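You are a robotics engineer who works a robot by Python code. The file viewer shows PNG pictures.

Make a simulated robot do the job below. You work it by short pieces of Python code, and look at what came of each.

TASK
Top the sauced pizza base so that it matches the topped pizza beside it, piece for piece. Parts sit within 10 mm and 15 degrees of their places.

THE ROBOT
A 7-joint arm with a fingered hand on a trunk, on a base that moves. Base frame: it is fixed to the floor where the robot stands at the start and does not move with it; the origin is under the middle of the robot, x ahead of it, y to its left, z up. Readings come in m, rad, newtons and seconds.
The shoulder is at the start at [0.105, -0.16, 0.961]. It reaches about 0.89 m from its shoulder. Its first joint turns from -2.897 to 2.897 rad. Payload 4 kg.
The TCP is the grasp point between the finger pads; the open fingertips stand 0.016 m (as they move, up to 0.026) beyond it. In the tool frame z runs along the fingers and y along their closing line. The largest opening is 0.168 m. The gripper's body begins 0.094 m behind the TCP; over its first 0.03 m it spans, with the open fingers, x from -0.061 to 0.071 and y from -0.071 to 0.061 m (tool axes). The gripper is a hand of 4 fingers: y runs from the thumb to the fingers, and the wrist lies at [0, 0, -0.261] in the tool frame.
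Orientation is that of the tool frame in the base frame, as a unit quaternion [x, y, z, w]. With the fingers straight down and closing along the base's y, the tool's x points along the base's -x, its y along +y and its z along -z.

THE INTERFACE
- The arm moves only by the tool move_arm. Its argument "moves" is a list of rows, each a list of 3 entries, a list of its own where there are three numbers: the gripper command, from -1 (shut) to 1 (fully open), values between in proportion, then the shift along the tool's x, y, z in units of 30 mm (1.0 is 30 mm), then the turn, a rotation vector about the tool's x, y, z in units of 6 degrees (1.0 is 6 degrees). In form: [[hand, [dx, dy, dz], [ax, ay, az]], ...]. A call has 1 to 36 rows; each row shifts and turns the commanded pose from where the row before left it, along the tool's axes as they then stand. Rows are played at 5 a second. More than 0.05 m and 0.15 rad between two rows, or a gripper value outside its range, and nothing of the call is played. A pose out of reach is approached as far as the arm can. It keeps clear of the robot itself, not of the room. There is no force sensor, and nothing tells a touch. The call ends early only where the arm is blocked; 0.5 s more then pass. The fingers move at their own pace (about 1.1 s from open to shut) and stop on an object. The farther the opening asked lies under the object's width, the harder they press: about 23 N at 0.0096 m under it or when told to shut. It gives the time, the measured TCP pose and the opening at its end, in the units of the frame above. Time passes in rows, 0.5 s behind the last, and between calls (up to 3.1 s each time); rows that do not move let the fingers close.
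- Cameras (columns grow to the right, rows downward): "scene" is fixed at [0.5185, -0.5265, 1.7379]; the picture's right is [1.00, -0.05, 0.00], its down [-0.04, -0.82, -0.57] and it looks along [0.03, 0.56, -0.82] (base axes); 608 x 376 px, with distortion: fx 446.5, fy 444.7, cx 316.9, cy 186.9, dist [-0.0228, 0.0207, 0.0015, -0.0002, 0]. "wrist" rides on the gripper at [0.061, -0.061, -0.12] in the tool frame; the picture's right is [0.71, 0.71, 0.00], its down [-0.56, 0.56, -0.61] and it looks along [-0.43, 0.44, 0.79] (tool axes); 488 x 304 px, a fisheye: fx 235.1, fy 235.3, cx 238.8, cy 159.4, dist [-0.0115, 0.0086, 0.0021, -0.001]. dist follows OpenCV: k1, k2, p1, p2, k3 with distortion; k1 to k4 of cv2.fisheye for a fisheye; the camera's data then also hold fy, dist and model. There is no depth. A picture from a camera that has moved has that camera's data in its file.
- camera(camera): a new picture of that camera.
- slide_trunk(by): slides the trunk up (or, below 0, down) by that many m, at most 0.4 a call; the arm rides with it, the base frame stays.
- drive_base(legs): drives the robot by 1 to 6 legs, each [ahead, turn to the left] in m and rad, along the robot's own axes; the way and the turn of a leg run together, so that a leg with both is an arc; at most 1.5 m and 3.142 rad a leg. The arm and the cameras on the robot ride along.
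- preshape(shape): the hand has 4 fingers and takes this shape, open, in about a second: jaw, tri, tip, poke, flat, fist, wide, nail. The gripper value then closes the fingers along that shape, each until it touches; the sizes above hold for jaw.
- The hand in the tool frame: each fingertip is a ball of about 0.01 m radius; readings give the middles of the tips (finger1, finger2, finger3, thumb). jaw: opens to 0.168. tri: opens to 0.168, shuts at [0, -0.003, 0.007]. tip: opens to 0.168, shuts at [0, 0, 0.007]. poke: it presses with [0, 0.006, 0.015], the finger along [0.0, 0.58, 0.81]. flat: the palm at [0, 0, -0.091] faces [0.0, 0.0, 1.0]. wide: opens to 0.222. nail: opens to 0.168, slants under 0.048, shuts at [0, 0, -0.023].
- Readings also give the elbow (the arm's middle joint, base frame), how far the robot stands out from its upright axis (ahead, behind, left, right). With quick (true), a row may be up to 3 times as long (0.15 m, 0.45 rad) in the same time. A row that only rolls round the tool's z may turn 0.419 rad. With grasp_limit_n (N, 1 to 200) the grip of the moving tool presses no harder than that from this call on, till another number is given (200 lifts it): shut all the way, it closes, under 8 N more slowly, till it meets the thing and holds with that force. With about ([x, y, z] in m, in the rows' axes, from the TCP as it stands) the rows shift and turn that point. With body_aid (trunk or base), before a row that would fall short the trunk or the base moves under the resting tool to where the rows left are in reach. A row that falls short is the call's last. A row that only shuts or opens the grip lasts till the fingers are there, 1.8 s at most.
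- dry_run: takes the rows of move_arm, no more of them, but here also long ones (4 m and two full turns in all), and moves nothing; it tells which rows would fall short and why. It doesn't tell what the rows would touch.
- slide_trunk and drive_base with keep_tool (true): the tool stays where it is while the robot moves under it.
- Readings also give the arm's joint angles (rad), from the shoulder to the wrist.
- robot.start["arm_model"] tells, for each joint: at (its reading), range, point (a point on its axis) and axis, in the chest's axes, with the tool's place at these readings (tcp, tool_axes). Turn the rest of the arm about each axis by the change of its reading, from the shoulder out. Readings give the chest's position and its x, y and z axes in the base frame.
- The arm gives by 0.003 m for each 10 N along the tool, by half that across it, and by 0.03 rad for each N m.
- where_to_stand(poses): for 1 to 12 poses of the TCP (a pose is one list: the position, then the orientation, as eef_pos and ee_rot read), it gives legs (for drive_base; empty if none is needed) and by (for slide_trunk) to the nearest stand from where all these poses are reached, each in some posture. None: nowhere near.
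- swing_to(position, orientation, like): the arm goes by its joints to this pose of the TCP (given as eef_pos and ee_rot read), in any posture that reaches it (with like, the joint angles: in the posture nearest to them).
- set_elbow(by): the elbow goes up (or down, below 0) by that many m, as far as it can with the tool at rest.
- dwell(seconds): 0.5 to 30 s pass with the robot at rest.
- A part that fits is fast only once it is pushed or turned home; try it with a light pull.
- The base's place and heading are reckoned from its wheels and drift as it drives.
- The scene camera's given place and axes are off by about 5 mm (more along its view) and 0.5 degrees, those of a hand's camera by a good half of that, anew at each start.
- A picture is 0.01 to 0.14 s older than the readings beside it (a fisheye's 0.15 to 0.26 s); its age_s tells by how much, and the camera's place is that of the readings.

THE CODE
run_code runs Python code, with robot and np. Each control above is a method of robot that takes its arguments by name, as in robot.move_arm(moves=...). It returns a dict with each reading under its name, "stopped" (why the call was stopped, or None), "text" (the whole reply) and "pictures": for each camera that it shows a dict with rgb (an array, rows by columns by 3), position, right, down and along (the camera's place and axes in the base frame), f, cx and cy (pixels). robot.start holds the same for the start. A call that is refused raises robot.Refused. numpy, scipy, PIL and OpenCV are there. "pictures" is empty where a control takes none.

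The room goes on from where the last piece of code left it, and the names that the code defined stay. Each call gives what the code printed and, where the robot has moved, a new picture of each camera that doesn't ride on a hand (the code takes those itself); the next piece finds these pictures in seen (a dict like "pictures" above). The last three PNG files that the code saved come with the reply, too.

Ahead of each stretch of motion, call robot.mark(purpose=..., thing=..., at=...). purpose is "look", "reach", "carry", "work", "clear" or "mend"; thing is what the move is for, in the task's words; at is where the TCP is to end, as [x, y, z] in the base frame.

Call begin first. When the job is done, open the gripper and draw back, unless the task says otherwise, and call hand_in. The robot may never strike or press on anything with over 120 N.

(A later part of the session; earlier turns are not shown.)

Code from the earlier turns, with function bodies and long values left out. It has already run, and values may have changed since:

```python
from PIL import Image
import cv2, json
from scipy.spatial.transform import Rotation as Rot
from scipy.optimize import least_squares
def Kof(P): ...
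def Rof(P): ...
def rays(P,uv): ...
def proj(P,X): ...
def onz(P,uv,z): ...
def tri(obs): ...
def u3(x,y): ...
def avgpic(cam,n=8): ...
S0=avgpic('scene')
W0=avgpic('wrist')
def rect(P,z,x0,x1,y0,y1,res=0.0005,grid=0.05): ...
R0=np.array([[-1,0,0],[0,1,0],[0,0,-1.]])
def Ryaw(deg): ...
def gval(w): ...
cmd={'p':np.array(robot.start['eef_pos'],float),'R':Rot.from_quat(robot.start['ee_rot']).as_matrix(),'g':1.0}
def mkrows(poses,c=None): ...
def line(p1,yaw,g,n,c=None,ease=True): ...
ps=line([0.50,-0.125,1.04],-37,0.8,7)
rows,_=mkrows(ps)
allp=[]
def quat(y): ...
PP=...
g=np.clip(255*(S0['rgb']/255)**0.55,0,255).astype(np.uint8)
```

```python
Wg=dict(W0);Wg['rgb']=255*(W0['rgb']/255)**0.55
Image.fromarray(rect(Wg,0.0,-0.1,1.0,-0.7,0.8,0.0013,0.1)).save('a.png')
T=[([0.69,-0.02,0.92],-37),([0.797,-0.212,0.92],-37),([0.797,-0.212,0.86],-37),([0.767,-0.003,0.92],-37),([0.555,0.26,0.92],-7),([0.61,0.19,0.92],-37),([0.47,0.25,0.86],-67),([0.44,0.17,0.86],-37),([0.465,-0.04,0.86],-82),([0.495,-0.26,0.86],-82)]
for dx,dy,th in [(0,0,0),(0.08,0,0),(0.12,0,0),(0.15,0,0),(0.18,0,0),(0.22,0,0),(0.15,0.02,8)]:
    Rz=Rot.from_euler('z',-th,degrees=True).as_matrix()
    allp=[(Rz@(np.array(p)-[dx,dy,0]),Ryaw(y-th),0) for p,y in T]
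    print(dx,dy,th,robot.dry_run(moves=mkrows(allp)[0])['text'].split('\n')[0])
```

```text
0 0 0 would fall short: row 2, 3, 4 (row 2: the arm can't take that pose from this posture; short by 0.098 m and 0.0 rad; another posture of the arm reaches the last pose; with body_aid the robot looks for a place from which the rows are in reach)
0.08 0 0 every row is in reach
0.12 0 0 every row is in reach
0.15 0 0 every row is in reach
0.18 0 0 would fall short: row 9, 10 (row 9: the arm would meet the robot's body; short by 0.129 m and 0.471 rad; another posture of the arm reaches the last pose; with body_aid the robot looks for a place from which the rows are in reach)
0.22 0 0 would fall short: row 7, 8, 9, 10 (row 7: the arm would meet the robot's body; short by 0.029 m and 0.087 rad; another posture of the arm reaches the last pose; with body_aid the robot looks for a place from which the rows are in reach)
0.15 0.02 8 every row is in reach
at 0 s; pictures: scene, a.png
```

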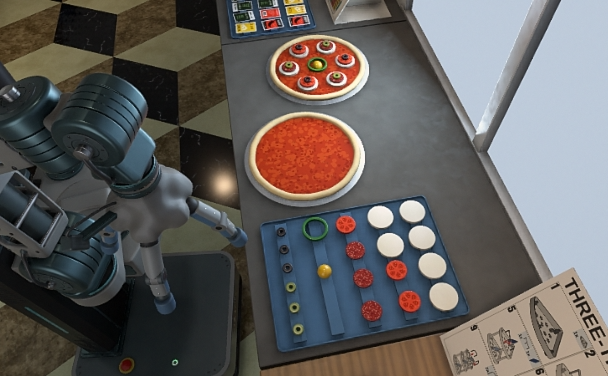

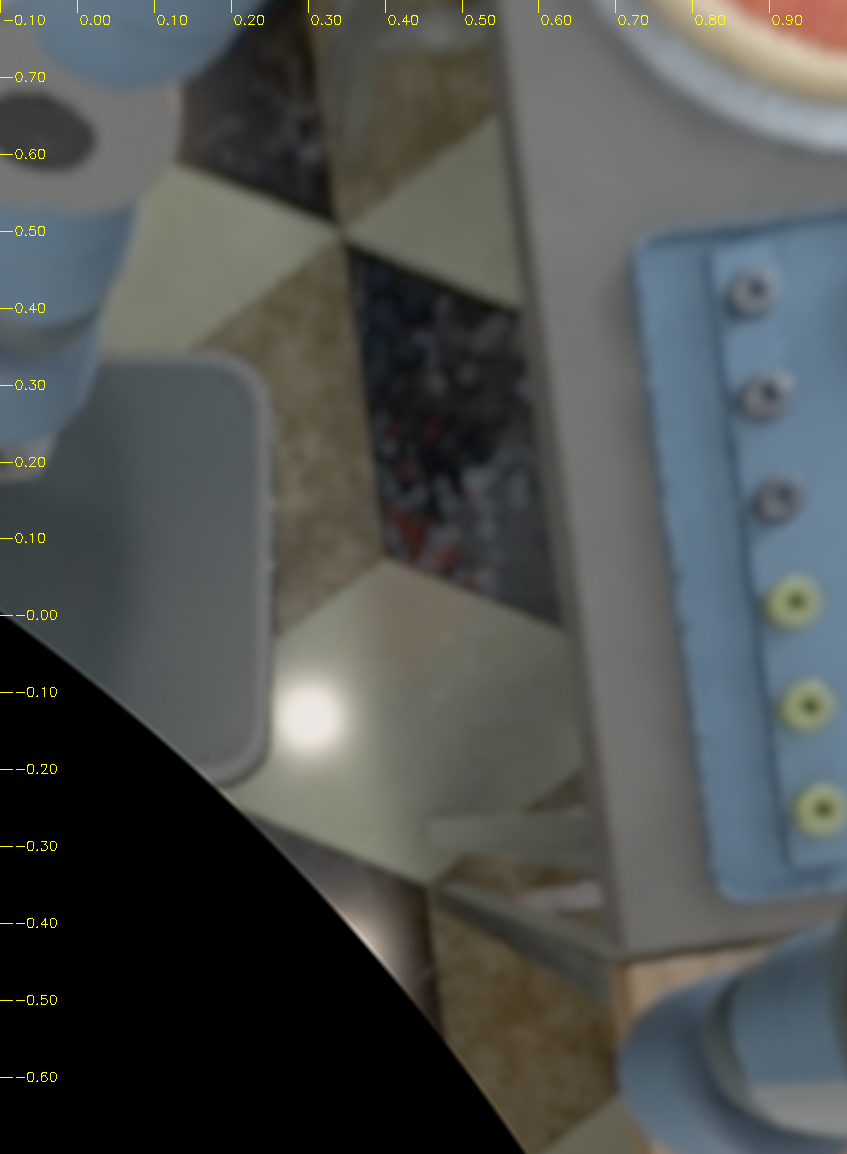

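```python
def circ(c,r,n=72,a0=0,a1=360):
    a=np.radians(np.linspace(a0,a1,n));return np.c_[c[0]+r*np.cos(a),c[1]+r*np.sin(a),np.full(n,c[2])]
def crop(P,x0,x1,y0,y1,k,curves=(),pts=(),gam=1.0):
    im=np.clip(255*(np.asarray(P['rgb'],float)/255)**gam,0,255).astype(np.uint8)[y0:y1,x0:x1]
    im=cv2.resize(im,None,fx=k,fy=k,interpolation=cv2.INTER_CUBIC)
    f=lambda X:((proj(P,X)-[x0,y0]+.5)*k-.5)
    for X,col in curves:
        cv2.polylines(im,[np.round(f(X)*16).astype(np.int32)],False,col,1,cv2.LINE_AA,4)
    for X,col in pts:
        for u in f(X): cv2.drawMarker(im,(int(round(u[0])),int(round(u[1]))),col,cv2.MARKER_CROSS,9,1)
    return im
cs=[(circ([0.105,-0.16,z],0.07),c) for z,c in [(0.961,(255,0,0)),(0.92,(0,255,0)),(0.881,(255,255,0)),(0.84,(0,255,255))]]
Image.fromarray(crop(S0,0,200,130,376,5,cs,gam=0.6)).save('a.png')
for dz in (0,0.04,0.06):
  for dx in (0.08,0.11,0.14):
    allp=[((np.array(p)-[dx,0,dz]),Ryaw(y),0) for p,y in T]
    print(dx,dz,robot.dry_run(moves=mkrows(allp)[0])['text'].split('\n')[0][:150])
```

```text
0.08 0 every row is in reach
0.11 0 every row is in reach
0.14 0 every row is in reach
0.08 0.04 every row is in reach
0.11 0.04 every row is in reach
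0.14 0.04 every row is in reach
0.08 0.06 every row is in reach
0.11 0.06 every row is in reach
0.14 0.06 every row is in reach
at 0 s; pictures: scene, a.png
```

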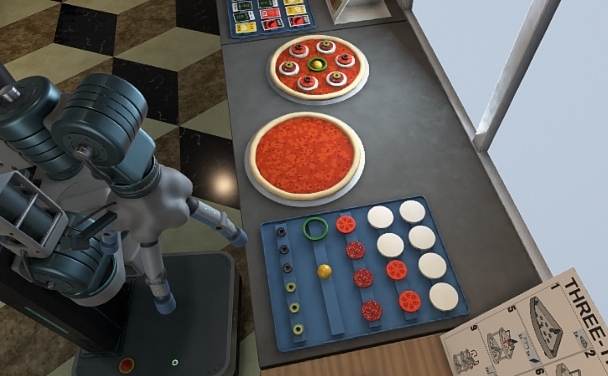

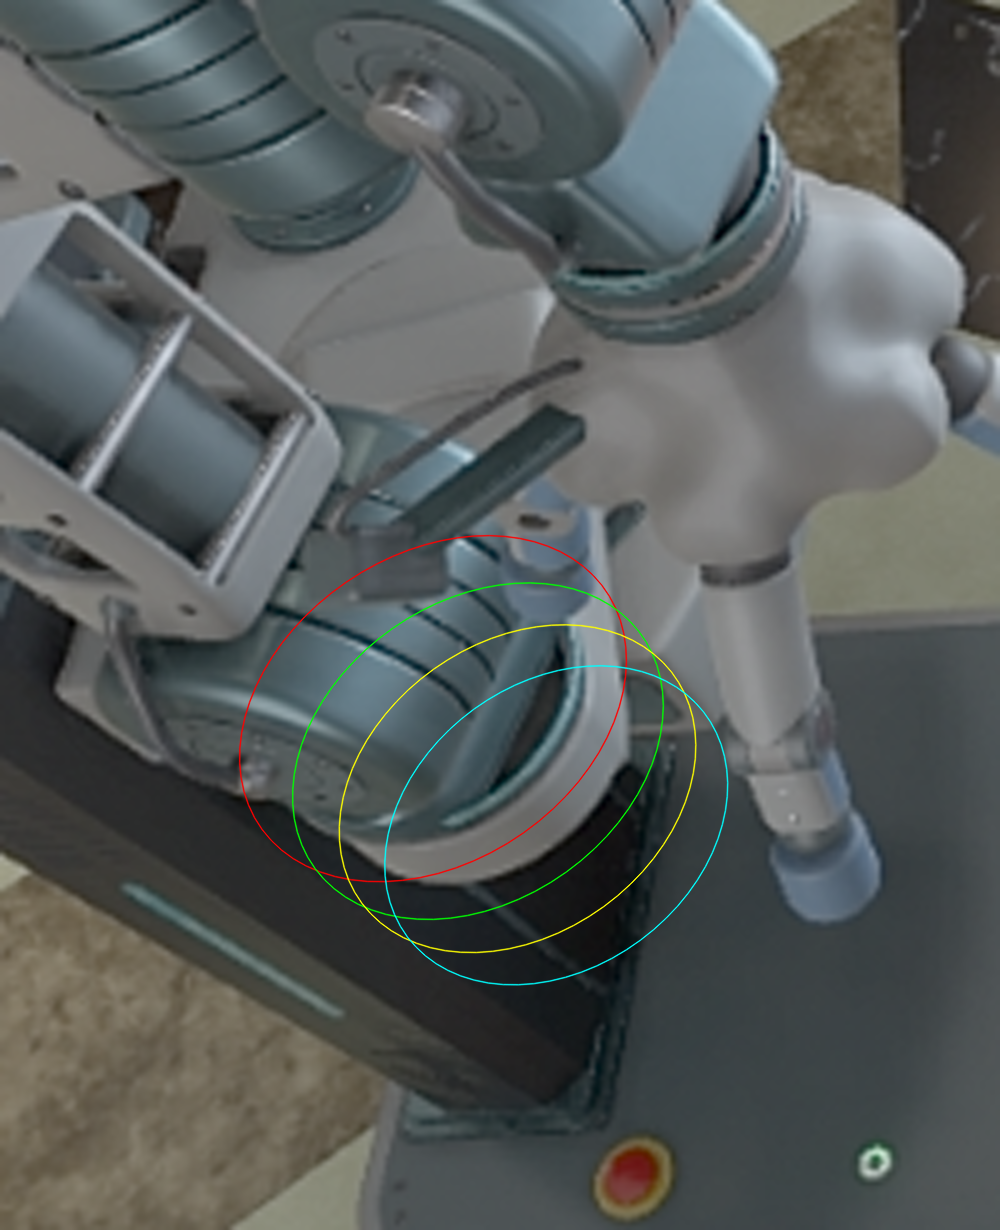

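```python
robot.mark(purpose='reach',thing='mozzarella slice',at=[0.435,-0.209,1.152])
r=robot.drive_base(legs=[[0.11,0.0]])
print(r['text'])
last=r
W1=avgpic('wrist');S1=avgpic('scene')
print({a:b for a,b in W1.items() if a!='rgb'})
def show(P,name='w.png',k=3,gam=0.8):
    Image.fromarray(crop(P,0,P['rgb'].shape[1],0,P['rgb'].shape[0],k,gam=gam)).save(name)
show(W1)
```

```text
time_s: 1.2
eef_pos: [0.4336, -0.2098, 1.1509]
ee_rot: [0.002, 1.0, -0.001, 0.0]
opening: 0.1678
shape: jaw
fingertips: [[0.0924, 0.0006, 0.0066], [-0.0001, 0.0932, 0.0069], [-0.0934, -0.0005, 0.0068], [0.0004, -0.0933, 0.0071]]
joint angles: [1.297, -1.077, -0.291, 1.597, -0.003, 1.836, -1.787]
elbow: [0.1768, -0.1522, 1.3015]
trunk travel left (down, up): [-0.525, 0.065]
robot x, y, heading: [0.1094, -0.0005, 0.002]
stands out: [0.429, 0.255, 0.267, 0.315]
chest position: [0.1091, -0.0003, 1.0417]
chest axes: [[1.0, -0.0022, 0.0007], [0.0022, 1.0, 0.0], [-0.0007, 0.0, 1.0]]
noise 1.081681110627136
noise 1.0824574806390812
{'position': array([ 0.3717, -0.2708,  1.2731]), 'right': array([-0.7053,  0.7089, -0.0011]), 'down': array([0.5585, 0.5567, 0.615 ]), 'along': array([ 0.4366,  0.433 , -0.7886]), 'f': 235.1, 'cx': 238.8, 'cy': 159.4, 'fy': 235.3, 'dist': array([-0.0115,  0.0086,  0.0021, -0.001 ]), 'model': 'fisheye', 'age_s': 0.18}
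at 1 s; pictures: scene, w.png
```

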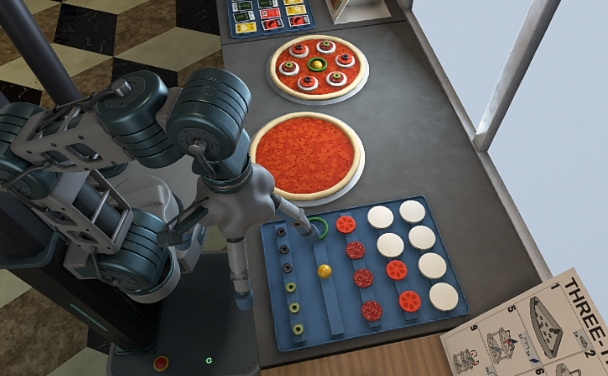

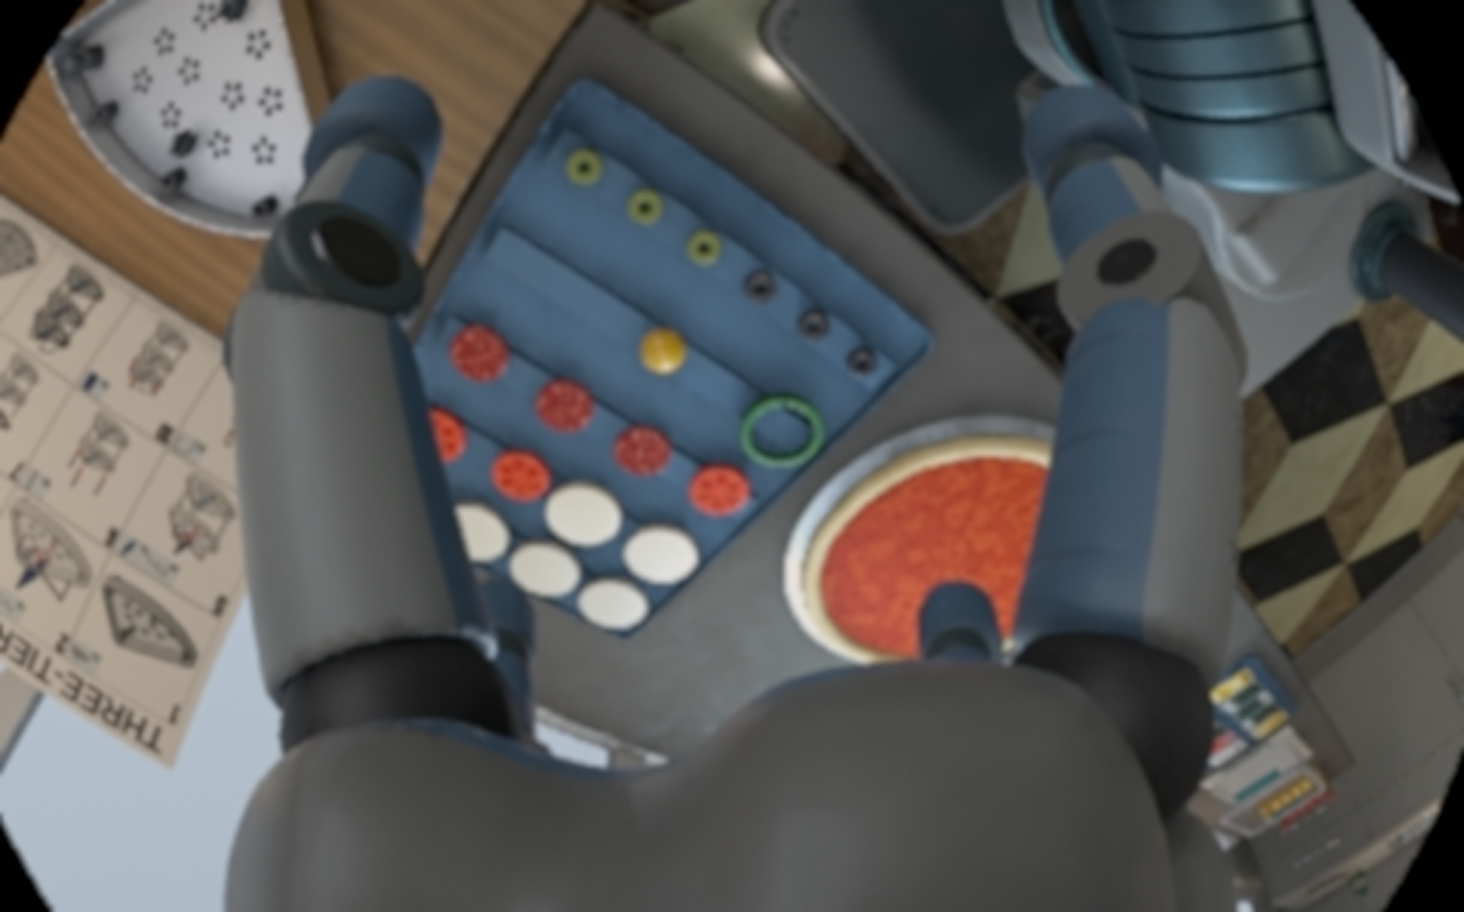

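```python
cmd['p']=cmd['p']+np.array([0.1095,-0.0003,0])
views=[('W0',W0,robot.start),('W1',W1,last)]
log=[]
def go(poses,verbose=True,**kw):
    global last
    rows,c=mkrows(poses)
    r=robot.move_arm(moves=rows,**kw);last=r
    cmd.update(c)
    Rm=Rot.from_quat(r['ee_rot']).as_matrix()
    e=np.array(r['eef_pos'])-cmd['p'];er=Rot.from_matrix(Rm@cmd['R'].T).as_rotvec()
    log.append((r['time_s'],cmd['p'].copy(),cmd['R'].copy(),r))
    if verbose:
        print('t',r['time_s'],'stop',r['stopped'],'pos',r['eef_pos'],'err mm',(e*1000).round(1),'rot err',er.round(4),'open',r['opening'])
        print('   tips',r['fingertips'],'\n   q',r['joint angles'],'chest z',r['chest position'][2])
    return r
def snap(name,n=3):
    ps=[robot.camera(camera='wrist')['pictures']['wrist'] for _ in range(n)]
    P=dict(ps[-1]); P['rgb']=np.mean([p['rgb'].astype(np.float32) for p in ps],0)
    P['cmd']={k:(v.copy() if hasattr(v,'copy') else v) for k,v in cmd.items()}
    views.append((name,P,last));return P
robot.mark(purpose='reach',thing='mozzarella slice',at=[0.691,-0.016,0.865])
r=go(line([0.555,-0.12,1.01],-20,0.7,6))
W2=snap('W2');show(W2)
S2=avgpic('scene',3)
```

```text
t 2.9 stop None pos [0.5535, -0.1218, 1.0104] err mm [-1.5 -1.8  0.4] rot err [ 0.0032 -0.0046 -0.0006] open 0.1449
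   tips [[0.0753, 0.0002, 0.0086], [0.0003, 0.0752, 0.0086], [-0.0745, 0.0, 0.0094], [-0.0002, -0.0771, 0.0081]] 
   q [1.023, -1.094, -0.091, 1.906, -0.009, 1.325, -1.143] chest z 1.0417
noise 1.0802156102680163
at 3 s; pictures: scene, w.png
```

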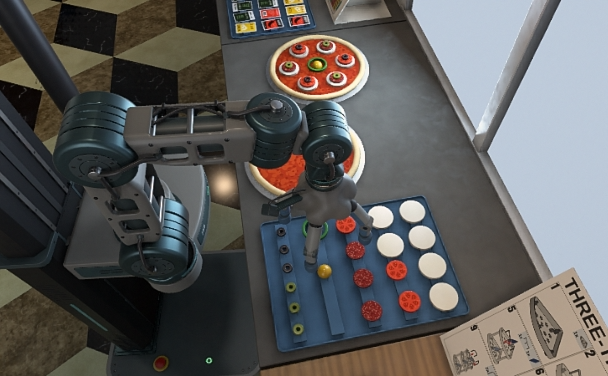

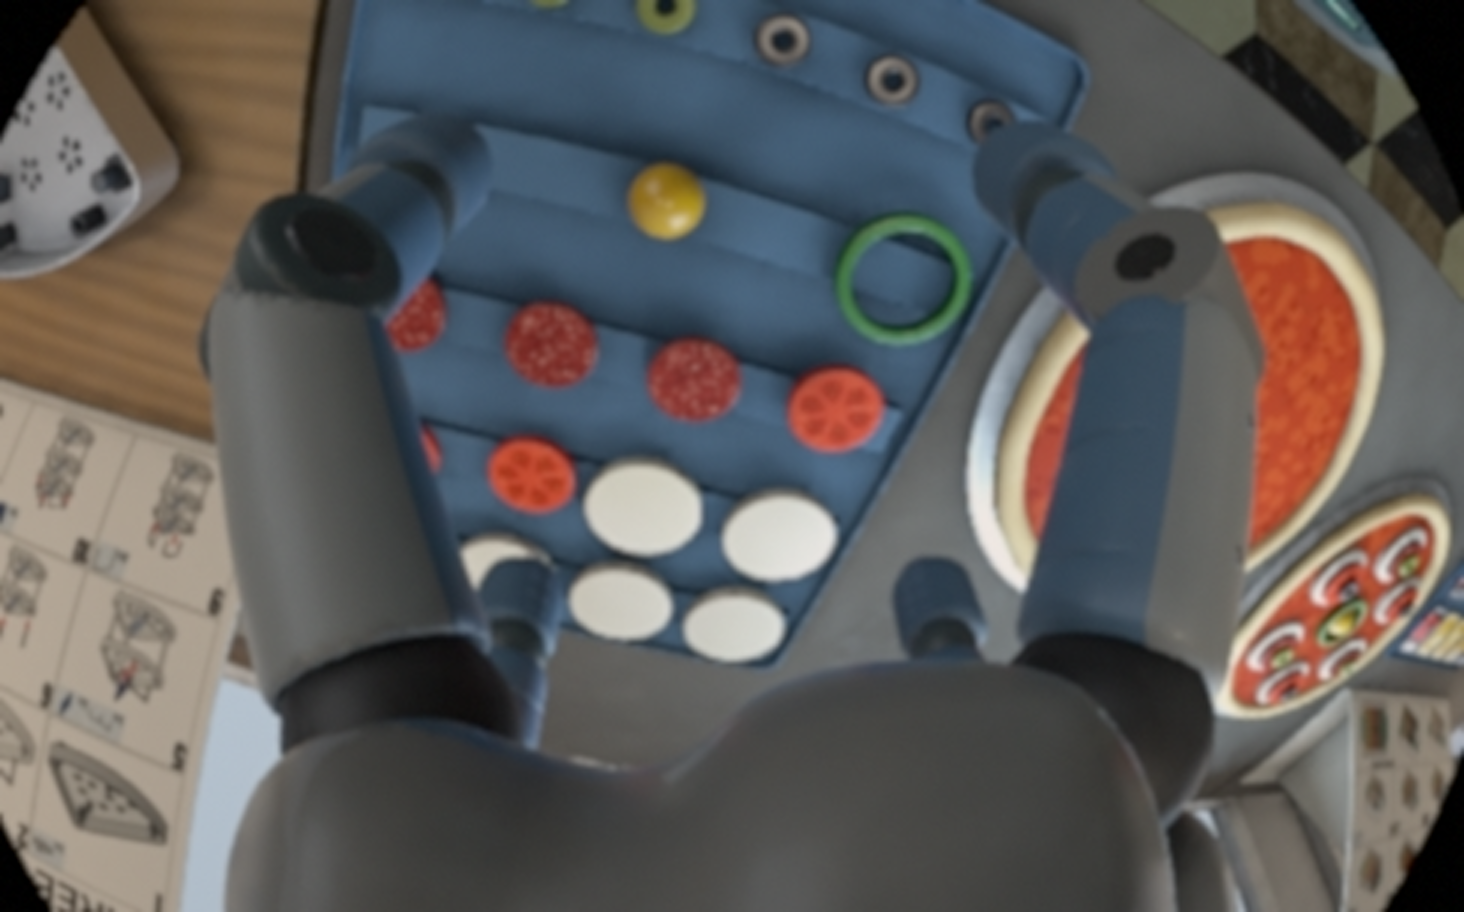

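```python
from scipy.ndimage import map_coordinates, gaussian_filter1d
def rc(u,v): return [0.38+u*0.0004,0.06-v*0.0004]
parts={'m1':('m',rc(777,183)),'m2':('m',rc(808,363)),'m3':('m',rc(966,155)),'m4':('m',rc(990,326)),'m5':('m',rc(1014,498)),'m6':('m',rc(1038,671)),
't1':('t',rc(574,222)),'t2':('t',rc(819,513)),'t3':('t',rc(860,687)),'s1':('s',rc(611,385)),'s2':('s',rc(636,549)),'s3':('s',rc(660,726)),
'k1':('k',rc(210,250)),'k2':('k',rc(225,360)),'k3':('k',rc(241,470)),'g1':('g',rc(256,580)),'g2':('g',rc(272,690)),'g3':('g',rc(288,800)),
'ring':('r',rc(401,240)),'yel':('y',rc(436,502))}
par={}
for k,(t,xy) in parts.items(): par[k+'x'],par[k+'y']=xy
par.update(zr=0.851,rm=0.030,hm=0.006,rt=0.0225,ht=0.006,rs=0.021,hs=0.005,rk=0.0105,hk=0.006,rg=0.0105,hg=0.006,rr=0.030,hr=0.007,ry=0.015,hy=0.015)
for n in ['S','C']:
    for i in range(6): par[n+str(i)]=0.
par.update(bS=0.,bW=0.)
def camS(p):
    P=dict(S0);R=Rot.from_rotvec([p['S3'],p['S4'],p['S5']]).as_matrix()@Rof(S0)
    P['position']=S0['position']+[p['S0'],p['S1'],p['S2']];P['right'],P['down'],P['along']=R.T;return P
# nominal mount in tool axes
ct=np.array([0.061,-0.061,-0.1205])
def toolof(W):
    R=Rof(W)@Rc.T; return W['position']-R@ct,R
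Rcs=[];cts=[]
for n,W,r in views:
    Rt=Rot.from_quat(r['ee_rot']).as_matrix();Rcs.append(Rt.T@Rof(W));cts.append(Rt.T@(W['position']-np.array(r['eef_pos'])))
print(np.array(cts));Rc=Rot.from_matrix(Rcs).mean().as_matrix();ct=np.mean(cts,0);print(Rc)
def camW(p,name,W):
    tp,Rt=toolof(W)
    d=np.array([p.get(name+'_'+str(i),0.) for i in range(6)])
    tp=tp+d[:3];Rt=Rot.from_rotvec(d[3:]).as_matrix()@Rt
    R=Rt@Rot.from_rotvec([p['C3'],p['C4'],p['C5']]).as_matrix()@Rc
    P=dict(W);P['position']=tp+Rt@(ct+[p['C0'],p['C1'],p['C2']]);P['right'],P['down'],P['along']=R.T;return P
def shape_pts(t,x,y,z0,p):
    r,h=p['r'+t],p['h'+t]
    if t=='m': return circ([x,y,z0+h],r,48)
    if t=='y': return np.vstack([circ([x,y,z0+h*np.sin(a)],r*np.cos(a),48) for a in np.radians(np.arange(0,90,10))])
    if t in 'r': return np.vstack([circ([x,y,z0+h/2+h/2*np.sin(a)],r-h/2+h/2*np.cos(a),48) for a in np.radians(np.arange(-90,91,22.5))])
    return np.vstack([circ([x,y,z0],r,48),circ([x,y,z0+h],r,48)])
ANG=np.radians(np.arange(0,360,15));NRM=np.c_[np.cos(ANG),np.sin(ANG)]
def support(P,X):
    uv=proj(P,X);s=uv@NRM.T;i=s.argmax(0);return s.max(0),uv[i]
def feat(t,rgb):
    rgb=np.asarray(rgb,np.float32)
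    if t=='m': return rgb.mean(2)
    if t in 'gr': return rgb[...,1]-rgb[...,2]
    return rgb[...,0]-rgb[...,2]
def edges(P,F,X,rng=3.0,thr=4):
    s,uv=support(P,X);out=[]
    ts=np.arange(-rng-2,rng+2.01,0.25)
    for j in range(len(ANG)):
        q=uv[j]+ts[:,None]*NRM[j]
        if q.min()<1 or q[:,0].max()>F.shape[1]-2 or q[:,1].max()>F.shape[0]-2: continue
        v=map_coordinates(F,[q[:,1],q[:,0]],order=3,mode='nearest',prefilter=False)
        g=-gaussian_filter1d(v,1.5,order=1,mode='nearest')*4
        m=np.abs(ts)<=rng;i=np.argmax(np.where(m,g,-1e9))
        if g[i]<thr or abs(ts[i])>=rng: continue
        dd=0.5*(g[i-1]-g[i+1])/(g[i-1]-2*g[i]+g[i+1]-1e-9)
        out.append((j,s[j]+ts[i]+0.25*np.clip(dd,-1,1)))
    return np.array(out).reshape(-1,2)
vis={'S':list(parts),'W0':'k1 k2 k3 g1 g2 g3 ring yel t1 s1 s2 m1'.split(),'W1':'k1 k2 k3 g1 g2 g3 ring yel t1 t2 s1 s2 s3 m1 m2 m3 m4'.split(),'W2':'k2 k3 ring yel t1 t2 s1 s2 m1 m2 m3 m4'.split()}
VW={n:W for n,W,r in views}
def cam(p,n): return camS(p) if n.startswith('S') else camW(p,n,VW[n])
def spts(p,k): return shape_pts(parts[k][0],p[k+'x'],p[k+'y'],p['zr'],p)
def overlay(p,n,name,k=3,box=None,ks=None,extra=()):
    P=cam(p,n);box=box or (0,P['rgb'].shape[1],0,P['rgb'].shape[0])
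    cs=[(spts(p,kk),(255,255,0)) for kk in (ks or vis[n])]+list(extra)
    Image.fromarray(crop(P,*box,k,cs,gam=0.8)).save(name)
overlay(par,'W2','a.png');overlay(par,'W1','b.png')
```

```text
[[ 0.0611 -0.0614 -0.1205]
 [ 0.0617 -0.0615 -0.1221]
 [ 0.0598 -0.0609 -0.1214]]
[[ 0.7074 -0.5571 -0.435 ]
 [ 0.7068  0.5575  0.4354]
 [-0.0001 -0.6155  0.7882]]
at 3 s; pictures: a.png, b.png
```

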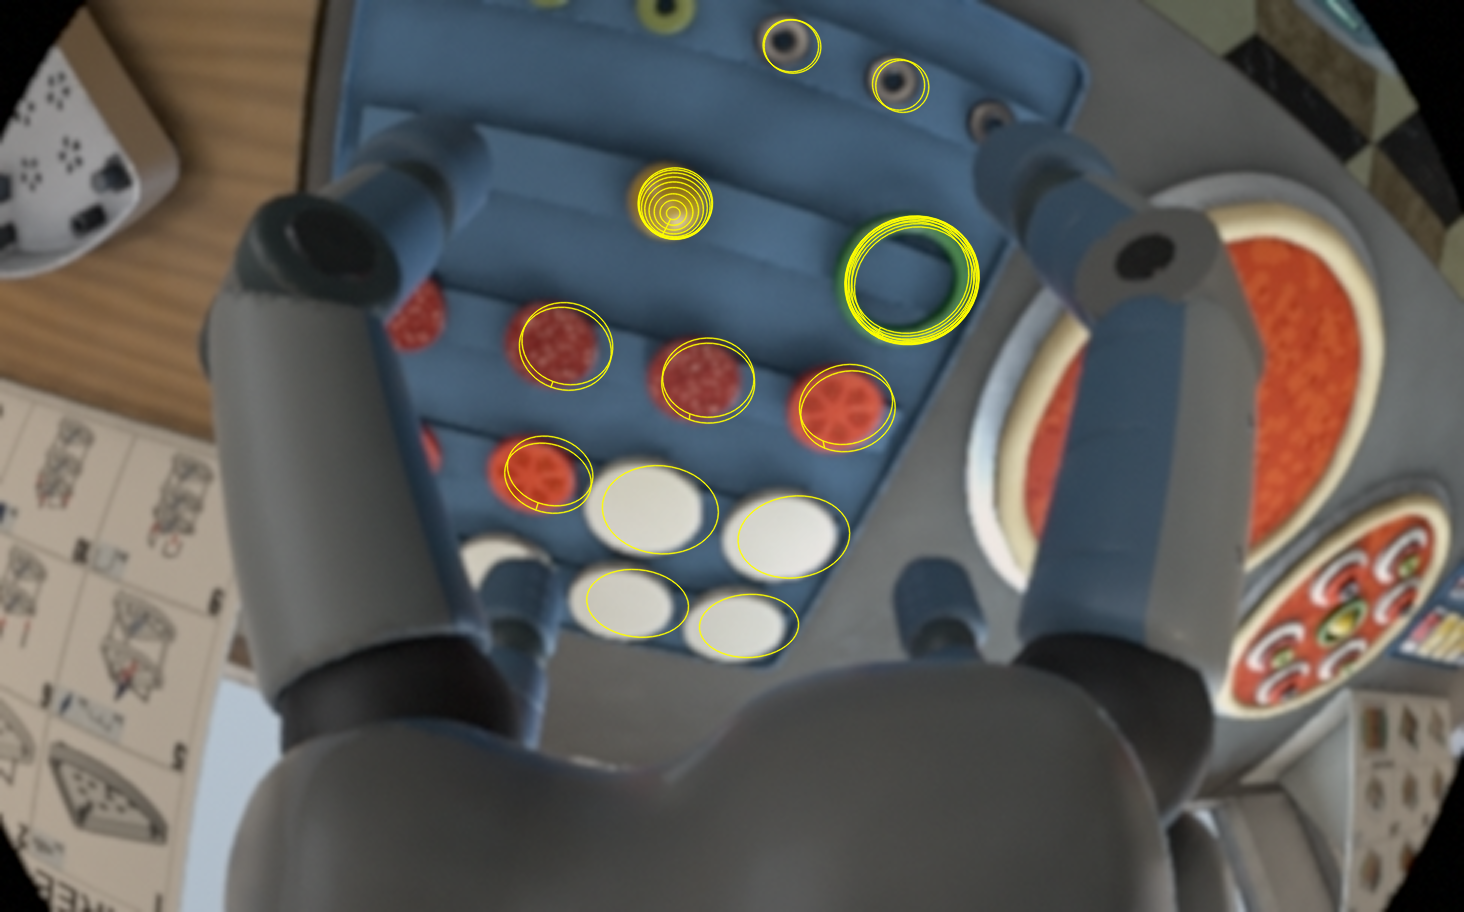

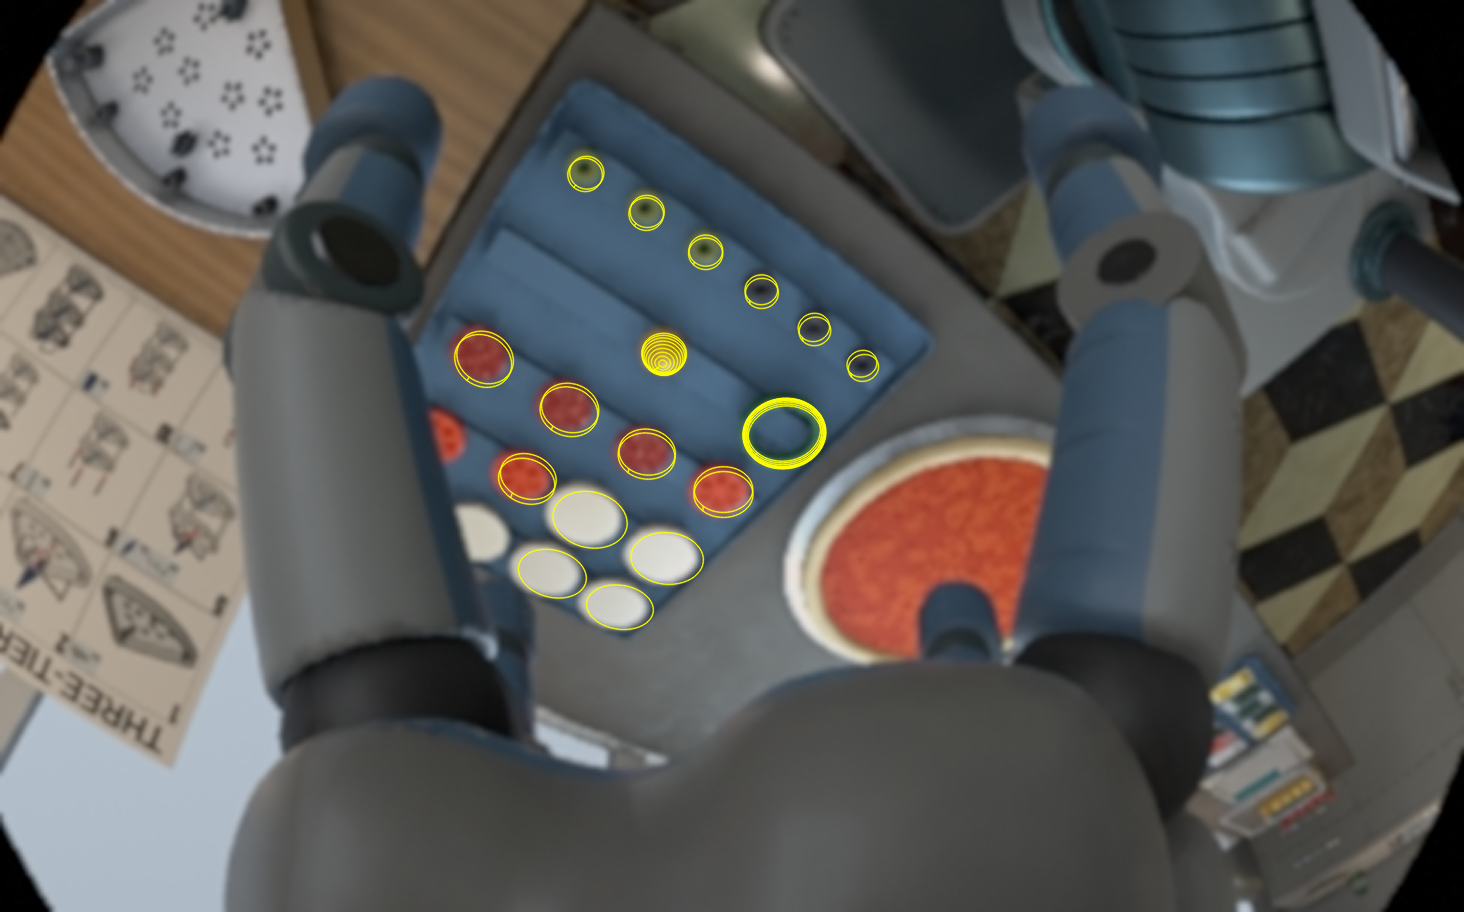

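```python
from scipy.ndimage import spline_filter
FC={}
def Fof(n,t):
    tt={'m':'m','g':'g','r':'g'}.get(t,'t')
    if (n,tt) not in FC: FC[(n,tt)]=spline_filter(feat(tt,(S0 if n=='S' else VW[n])['rgb']).astype(float),3,mode='nearest')
    return FC[(n,tt)]
def collect(p,rng):
    E={}
    for n in vis:
        P=cam(p,n)
        for k in vis[n]:
            e=edges(P,Fof(n,parts[k][0]),spts(p,k),rng)
            if len(e)>=8: E[(n,k)]=e
    return E
prior={}
for i in range(3): prior['S%d'%i]=(0,0.006);prior['S%d'%(i+3)]=(0,0.009);prior['C%d'%i]=(0,0.002);prior['C%d'%(i+3)]=(0,0.004)
def addview(n,s=0.0008,sr=0.003):
    for i in range(6): par.setdefault(n+'_%d'%i,0.);prior[n+'_%d'%i]=(0,s if i<3 else sr)
for n in ('W0','W1','W2'): addview(n)
prior['W0_0']=prior['W0_1']=(0,0.002)
for t in 'mtskgr': prior['h'+t]=(0.006,0.003)
prior['bS']=prior['bW']=(0,0.3)
extra_res=[]
def resid(p,E,detail=False):
    out=[];C={n:cam(p,n) for n in vis};X={k:spts(p,k) for k in parts};D={}
    for (n,k),e in E.items():
        s,_=support(C[n],X[k]);d=(s[e[:,0].astype(int)]+(p['bS'] if n=='S' else p['bW'])-e[:,1]);D[(n,k)]=d
        out.append(d/0.5)
    if detail: return D
    for f in extra_res: out.append(f(p,C))
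    return np.concatenate(out)
def solve(p,E,keys=None,nfev=12):
    keys=keys or list(p)
    def f(x):
        q=dict(p);q.update(zip(keys,x));r=resid(q,E)
        r=np.sign(r)*np.sqrt(np.log1p(r*r))
        return np.r_[r,[(q[k]-m)/s for k,(m,s) in prior.items() if k in q]]
    sc=[0.3 if k[0]=='b' and len(k)==2 else 0.002 for k in keys]
    s=least_squares(f,[p[k] for k in keys],x_scale=sc,max_nfev=nfev)
    q=dict(p);q.update(zip(keys,s.x))
    sd=dict(zip(keys,np.sqrt(np.diag(np.linalg.pinv(s.jac.T@s.jac)))))
    return q,sd
import time;t0=time.time()
for rng in (7,3,2):
    E=collect(par,rng);par,sd=solve(par,E)
    D=resid(par,E,True);print(rng,{n:round(float(np.median(np.abs(np.concatenate([d for (m,k),d in D.items() if m==n])))),3) for n in vis},time.time()-t0)
def rep(keys): print(', '.join('%s %.1f±%.1f'%(k,par[k]*1000,sd.get(k,0)*1000) for k in keys))
rep([k for k in par if k[-1] not in 'xy' or k in('ry','hy')]);rep([k for k in par if k[-1] in 'xy' and k not in('ry','hy')])
overlay(par,'W2','a.png',6,(130,340,0,240))
```

```text
7 {'S': 0.097, 'W0': 0.163, 'W1': 0.141, 'W2': 0.238} 13.622193336486816
3 {'S': 0.109, 'W0': 0.11, 'W1': 0.094, 'W2': 0.109} 24.083251237869263
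2 {'S': 0.109, 'W0': 0.109, 'W1': 0.094, 'W2': 0.114} 31.287535667419434
zr 856.6±2.9, rm 29.3±0.2, hm 5.3±0.6, rt 21.4±0.2, ht 4.2±0.6, rs 20.3±0.2, hs 2.4±0.6, rk 9.8±0.1, hk 2.4±0.7, rg 9.8±0.2, hg 3.8±0.8, rr 29.3±0.3, hr 8.1±1.4, ry 14.6±0.2, hy 13.9±1.6, S0 -2.3±3.7, S1 0.5±3.3, S2 -0.6±3.6, S3 -5.6±3.7, S4 5.4±3.6, S5 -10.8±3.7, C0 -0.8±1.8, C1 -1.7±1.8, C2 -0.1±1.9, C3 0.2±2.6, C4 4.0±2.4, C5 -0.5±3.4, bS 43.0±68.1, bW 114.9±71.6, W0_0 -1.4±1.1, W0_1 0.1±1.1, W0_2 0.8±0.7, W0_3 1.9±2.3, W0_4 -2.4±2.1, W0_5 0.5±1.9, W1_0 1.1±0.7, W1_1 0.1±0.7, W1_2 -0.2±0.6, W1_3 -0.4±2.2, W1_4 0.5±2.0, W1_5 -0.9±1.8, W2_0 -0.8±0.7, W2_1 -0.1±0.7, W2_2 -0.6±0.7, W2_3 0.4±2.4, W2_4 4.5±2.2, W2_5 1.1±1.8
m1x 687.4±2.4, m1y -24.4±2.6, m2x 698.9±2.3, m2y -96.2±2.4, m3x 762.2±2.6, m3y -14.3±2.7, m4x 771.1±2.6, m4y -82.4±2.5, m5x 780.1±2.5, m5y -150.2±2.4, m6x 789.1±2.5, m6y -219.1±2.2, t1x 607.3±2.2, t1y -37.8±2.5, t2x 703.5±2.3, t2y -154.9±2.2, t3x 718.5±2.3, t3y -224.1±2.1, s1x 621.3±2.1, s1y -102.5±2.3, s2x 630.9±2.1, s2y -167.6±2.1, s3x 639.5±2.1, s3y -238.0±2.0, k1x 461.7±2.1, k1y -46.8±2.4, k2x 467.5±2.0, k2y -90.4±2.3, k3x 473.5±2.0, k3y -134.3±2.2, g1x 479.5±1.9, g1y -177.9±2.1, g2x 485.3±1.9, g2y -221.7±2.0, g3x 491.1±1.9, g3y -265.5±2.0, ringx 537.7±2.1, ringy -44.5±2.5, yelx 550.9±2.0, yely -146.4±2.1
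at 3 s; pictures: a.png
```

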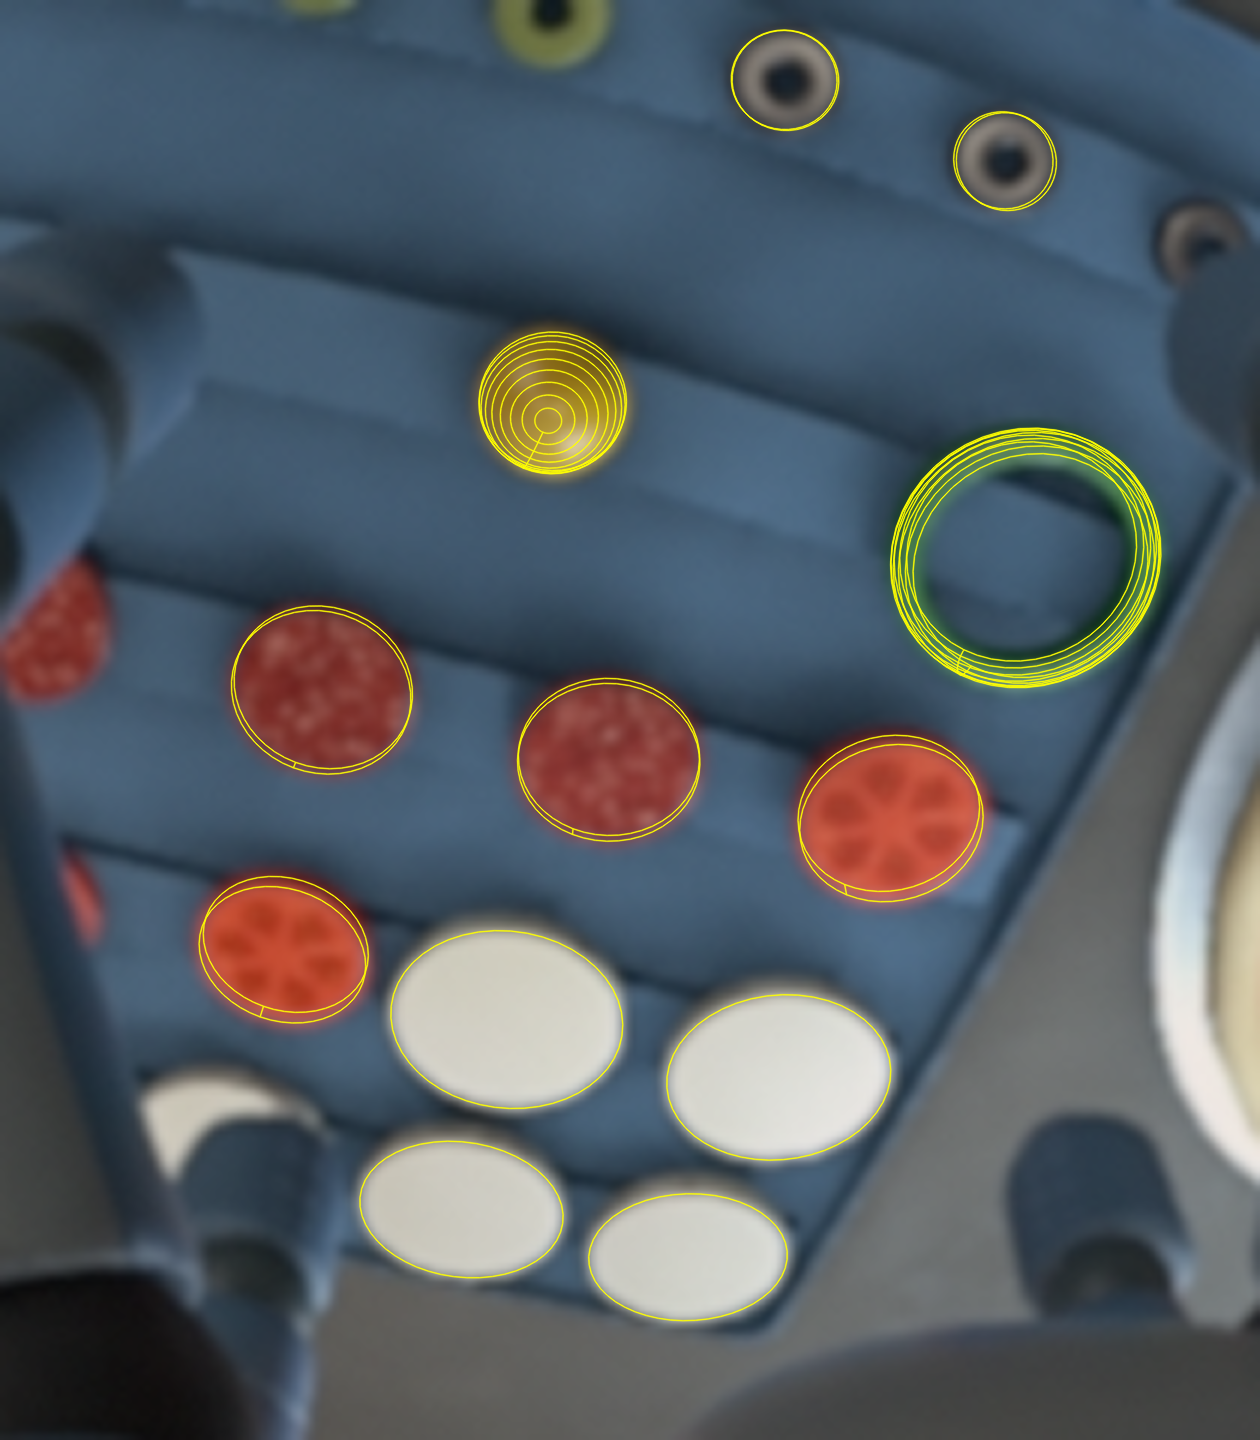

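```python
YT=-37.3
p0=cmd['p'].copy();p1=np.array([par['m1x']+0.001,par['m1y']+0.001,0.905])
def bez(ctrl,yaw,g,n,ease=0.5):
    ctrl=[np.array(c,float) for c in ctrl]
    from math import comb
    m=len(ctrl)-1;u=np.linspace(0,1,400)
    B=sum(comb(m,i)*(u**i*(1-u)**(m-i))[:,None]*ctrl[i] for i in range(m+1))
    L=np.r_[0,np.cumsum(np.linalg.norm(np.diff(B,axis=0),axis=1))];L/=L[-1]
    rv=Rot.from_matrix(cmd['R'].T@Ryaw(yaw)).as_rotvec();out=[]
    for i in range(1,n+1):
        s=i/n;s=(1-ease)*s+ease*(3*s*s-2*s**3)
        out.append((np.array([np.interp(s,L,B[:,j]) for j in range(3)]),cmd['R']@Rot.from_rotvec(rv*s).as_matrix(),cmd['g']+(g-cmd['g'])*s))
    return out
r=go(bez([p0,p1+[-0.02,-0.015,0.045],p1],YT,gval(0.090),7))
W3=snap('W3');show(W3)
S3=avgpic('scene',3)
Image.fromarray(crop(S3,300,460,130,290,7,gam=0.8)).save('a.png')
```

```text
t 4.8 stop None pos [0.6884, -0.0261, 0.9064] err mm [-0.  -2.7  1.4] rot err [ 0.0013  0.0038 -0.0007] open 0.0828
   tips [[0.0506, -0.0006, 0.0059], [0.0, 0.0503, 0.006], [-0.0496, -0.0001, 0.0063], [0.0, -0.0505, 0.0069]] 
   q [0.705, -0.915, 0.387, 1.674, 0.0, 1.082, -0.71] chest z 1.0417
noise 1.0833143959293168
at 5 s; pictures: scene, w.png, a.png
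```

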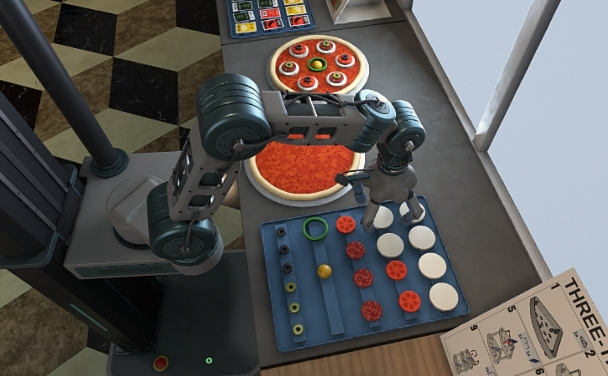

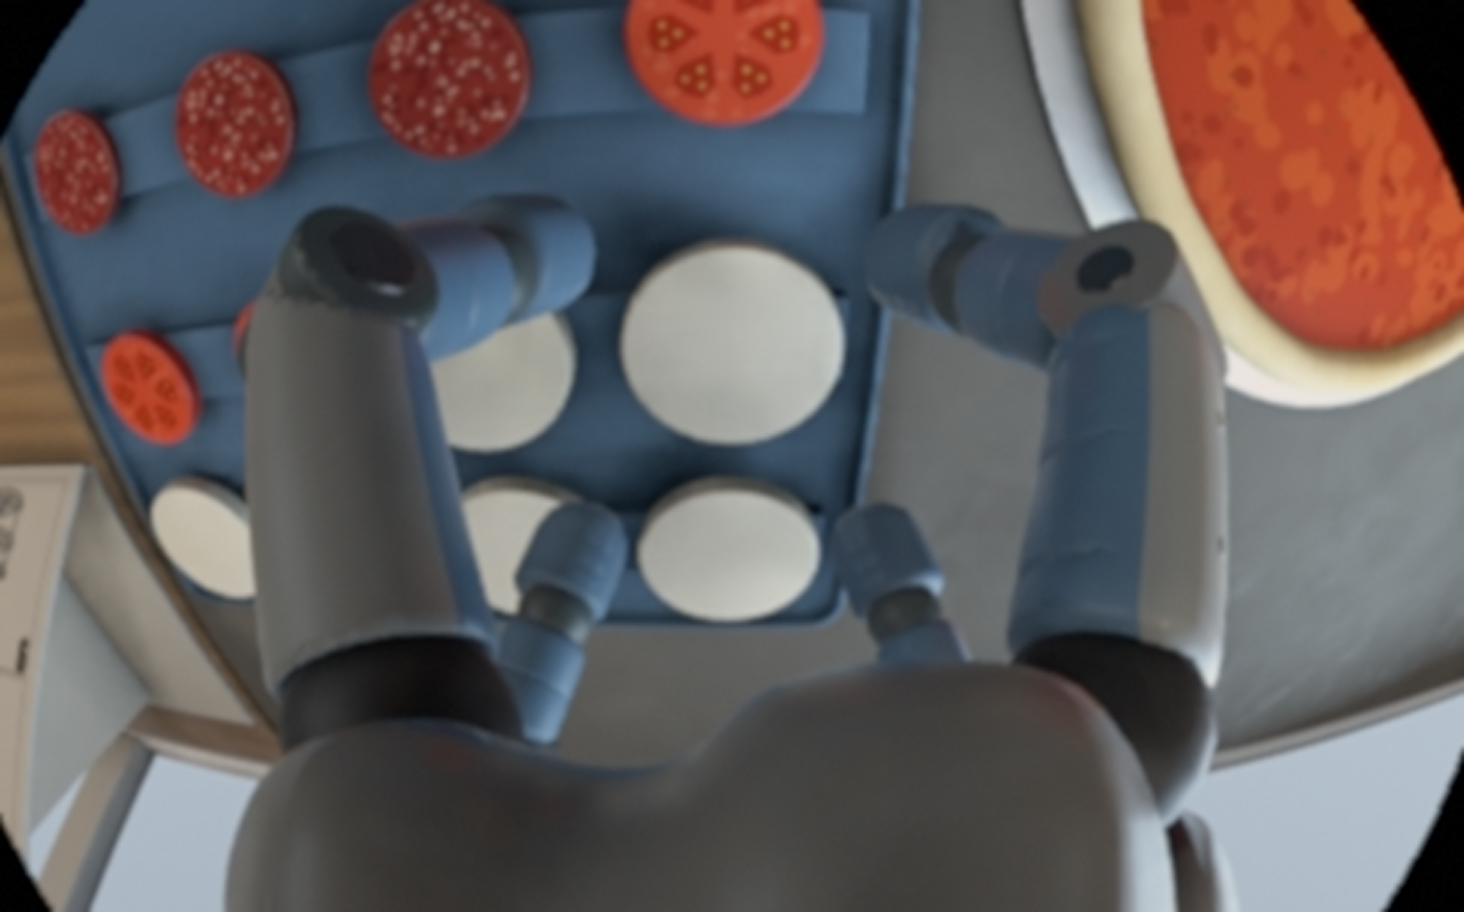

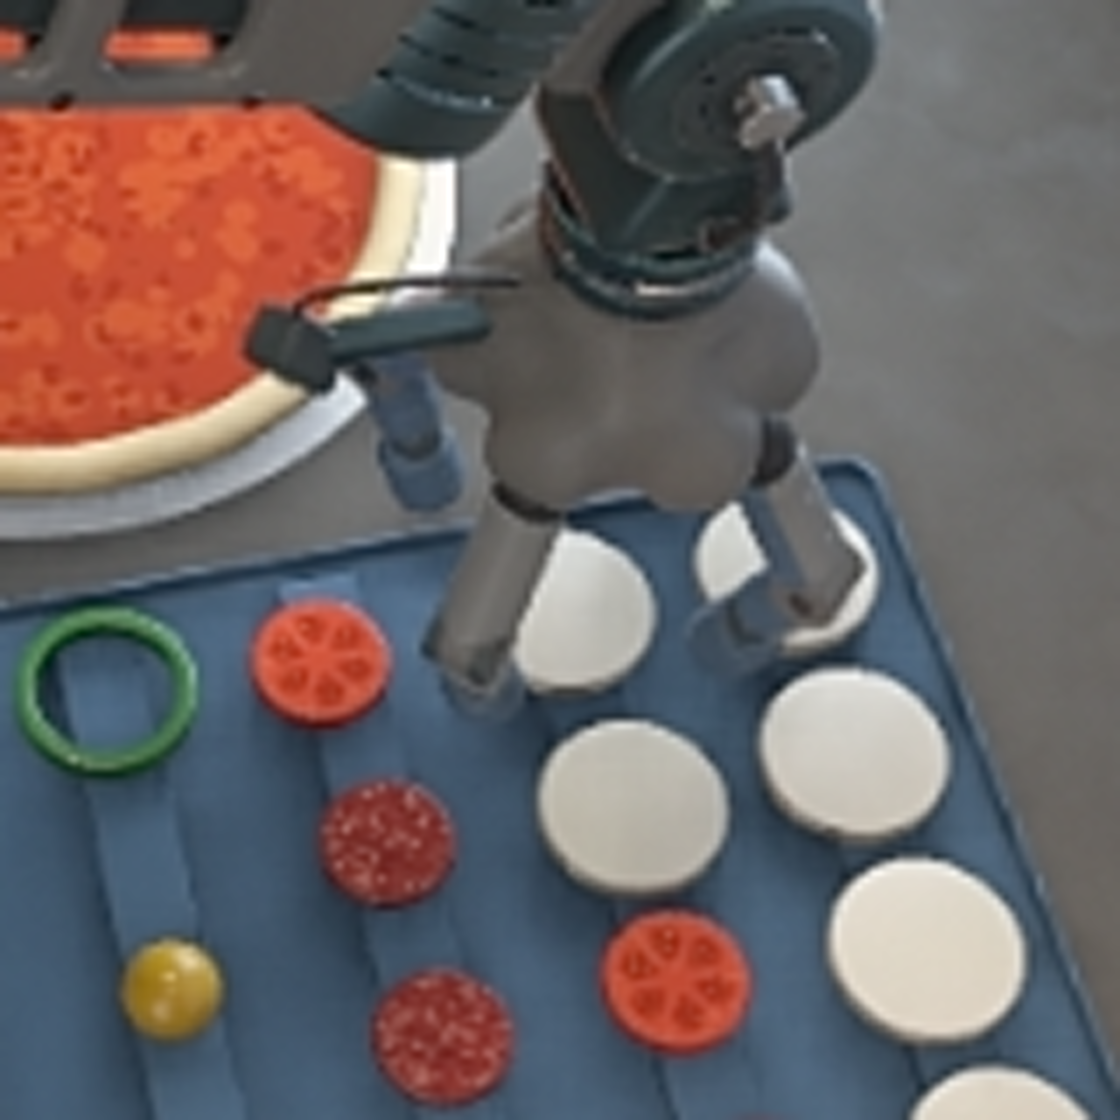

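```python
print(robot.dry_run(moves=[[cmd['g'],[0,0,0],[0,0,0]]])['text'])
VW['W3']=W3;addview('W3');vis['W3']='m1 m3 s2 s3 t3 s1'.split()
for rng in (7,3):
    E=collect(par,rng);par,sd=solve(par,E)
    D=resid(par,E,True);print(rng,{n:round(float(np.median(np.abs(np.concatenate([d for (m,k),d in D.items() if m==n])))),3) for n in vis})
rep([k for k in par if k[-1] not in 'xy' or k in('ry','hy')]);rep(['m1x','m1y','m3x','m3y','g3x','g3y'])
def toolpose(p,n):
    tp,Rt=toolof(VW[n]);d=np.array([p.get(n+'_'+str(i),0.) for i in range(6)])
    return tp+d[:3],Rot.from_rotvec(d[3:]).as_matrix()@Rt
def ballring(P,c,r):
    d=c-P['position'];L=np.linalg.norm(d);d/=L;a=np.cross(d,[0.3,0.5,0.1]);a/=np.linalg.norm(a);b=np.cross(d,a)
    t=np.linspace(0,2*np.pi,40);return c-d*r*r/L+np.sqrt(1-(r/L)**2)*r*(np.outer(np.cos(t),a)+np.outer(np.sin(t),b))
def tipcurves(p,n,P,r):
    tp,Rt=toolpose(p,n);return [(ballring(P,tp+Rt@np.array(t),0.0093),(0,255,0)) for t in r['fingertips']]
overlay(par,'W3','a.png',6,(130,340,40,240),extra=tipcurves(par,'W3',cam(par,'W3'),last))
Sx=camS(par);Sx['rgb']=S3['rgb']
Image.fromarray(crop(Sx,340,430,180,250,14,tipcurves(par,'W3',Sx,last),gam=0.7)).save('b.png')
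Sx['rgb']=S0['rgb']
Image.fromarray(crop(Sx,140,260,215,325,10,tipcurves(par,'W0',Sx,robot.start),gam=0.7)).save('c.png')
```

```text
every row is in reach
fingertips at the last pose, as now bent (base frame): [[0.649, 0.005, 0.9], [0.72, 0.015, 0.9], [0.73, -0.057, 0.9], [0.657, -0.068, 0.899]]
7 {'S': 0.098, 'W0': 0.114, 'W1': 0.104, 'W2': 0.114, 'W3': 0.174}
3 {'S': 0.1, 'W0': 0.114, 'W1': 0.105, 'W2': 0.109, 'W3': 0.184}
zr 856.0±2.3, rm 29.4±0.2, hm 5.3±0.5, rt 21.4±0.2, ht 4.5±0.5, rs 20.5±0.1, hs 2.2±0.4, rk 9.8±0.1, hk 2.7±0.6, rg 9.9±0.2, hg 3.9±0.8, rr 29.5±0.2, hr 8.2±1.4, ry 14.6±0.2, hy 14.2±1.6, S0 -1.3±3.4, S1 1.4±2.9, S2 -0.2±3.1, S3 -5.1±3.3, S4 5.6±3.1, S5 -8.8±3.3, C0 -1.1±1.7, C1 -0.7±1.6, C2 -0.0±1.9, C3 -0.9±2.1, C4 4.7±2.1, C5 -2.4±3.0, bS -3.2±49.8, bW 65.6±54.1, W0_0 -1.4±1.0, W0_1 -0.2±1.0, W0_2 0.8±0.7, W0_3 1.7±2.3, W0_4 -2.3±2.1, W0_5 0.7±1.7, W1_0 1.1±0.7, W1_1 0.1±0.7, W1_2 -0.2±0.6, W1_3 -0.8±2.1, W1_4 0.3±2.0, W1_5 -0.8±1.6, W2_0 -1.3±0.5, W2_1 0.4±0.5, W2_2 -0.7±0.5, W2_3 0.3±2.2, W2_4 5.1±2.0, W2_5 1.3±1.6, W3_0 0.5±0.7, W3_1 -0.5±0.7, W3_2 0.0±0.7, W3_3 1.1±2.1, W3_4 -0.7±2.4, W3_5 0.3±1.8
m1x 687.2±1.8, m1y -22.1±1.9, m3x 762.4±1.9, m3y -11.9±1.9, g3x 491.3±1.6, g3y -263.9±1.6
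at 5 s; pictures: scene, a.png, b.png, c.png
```

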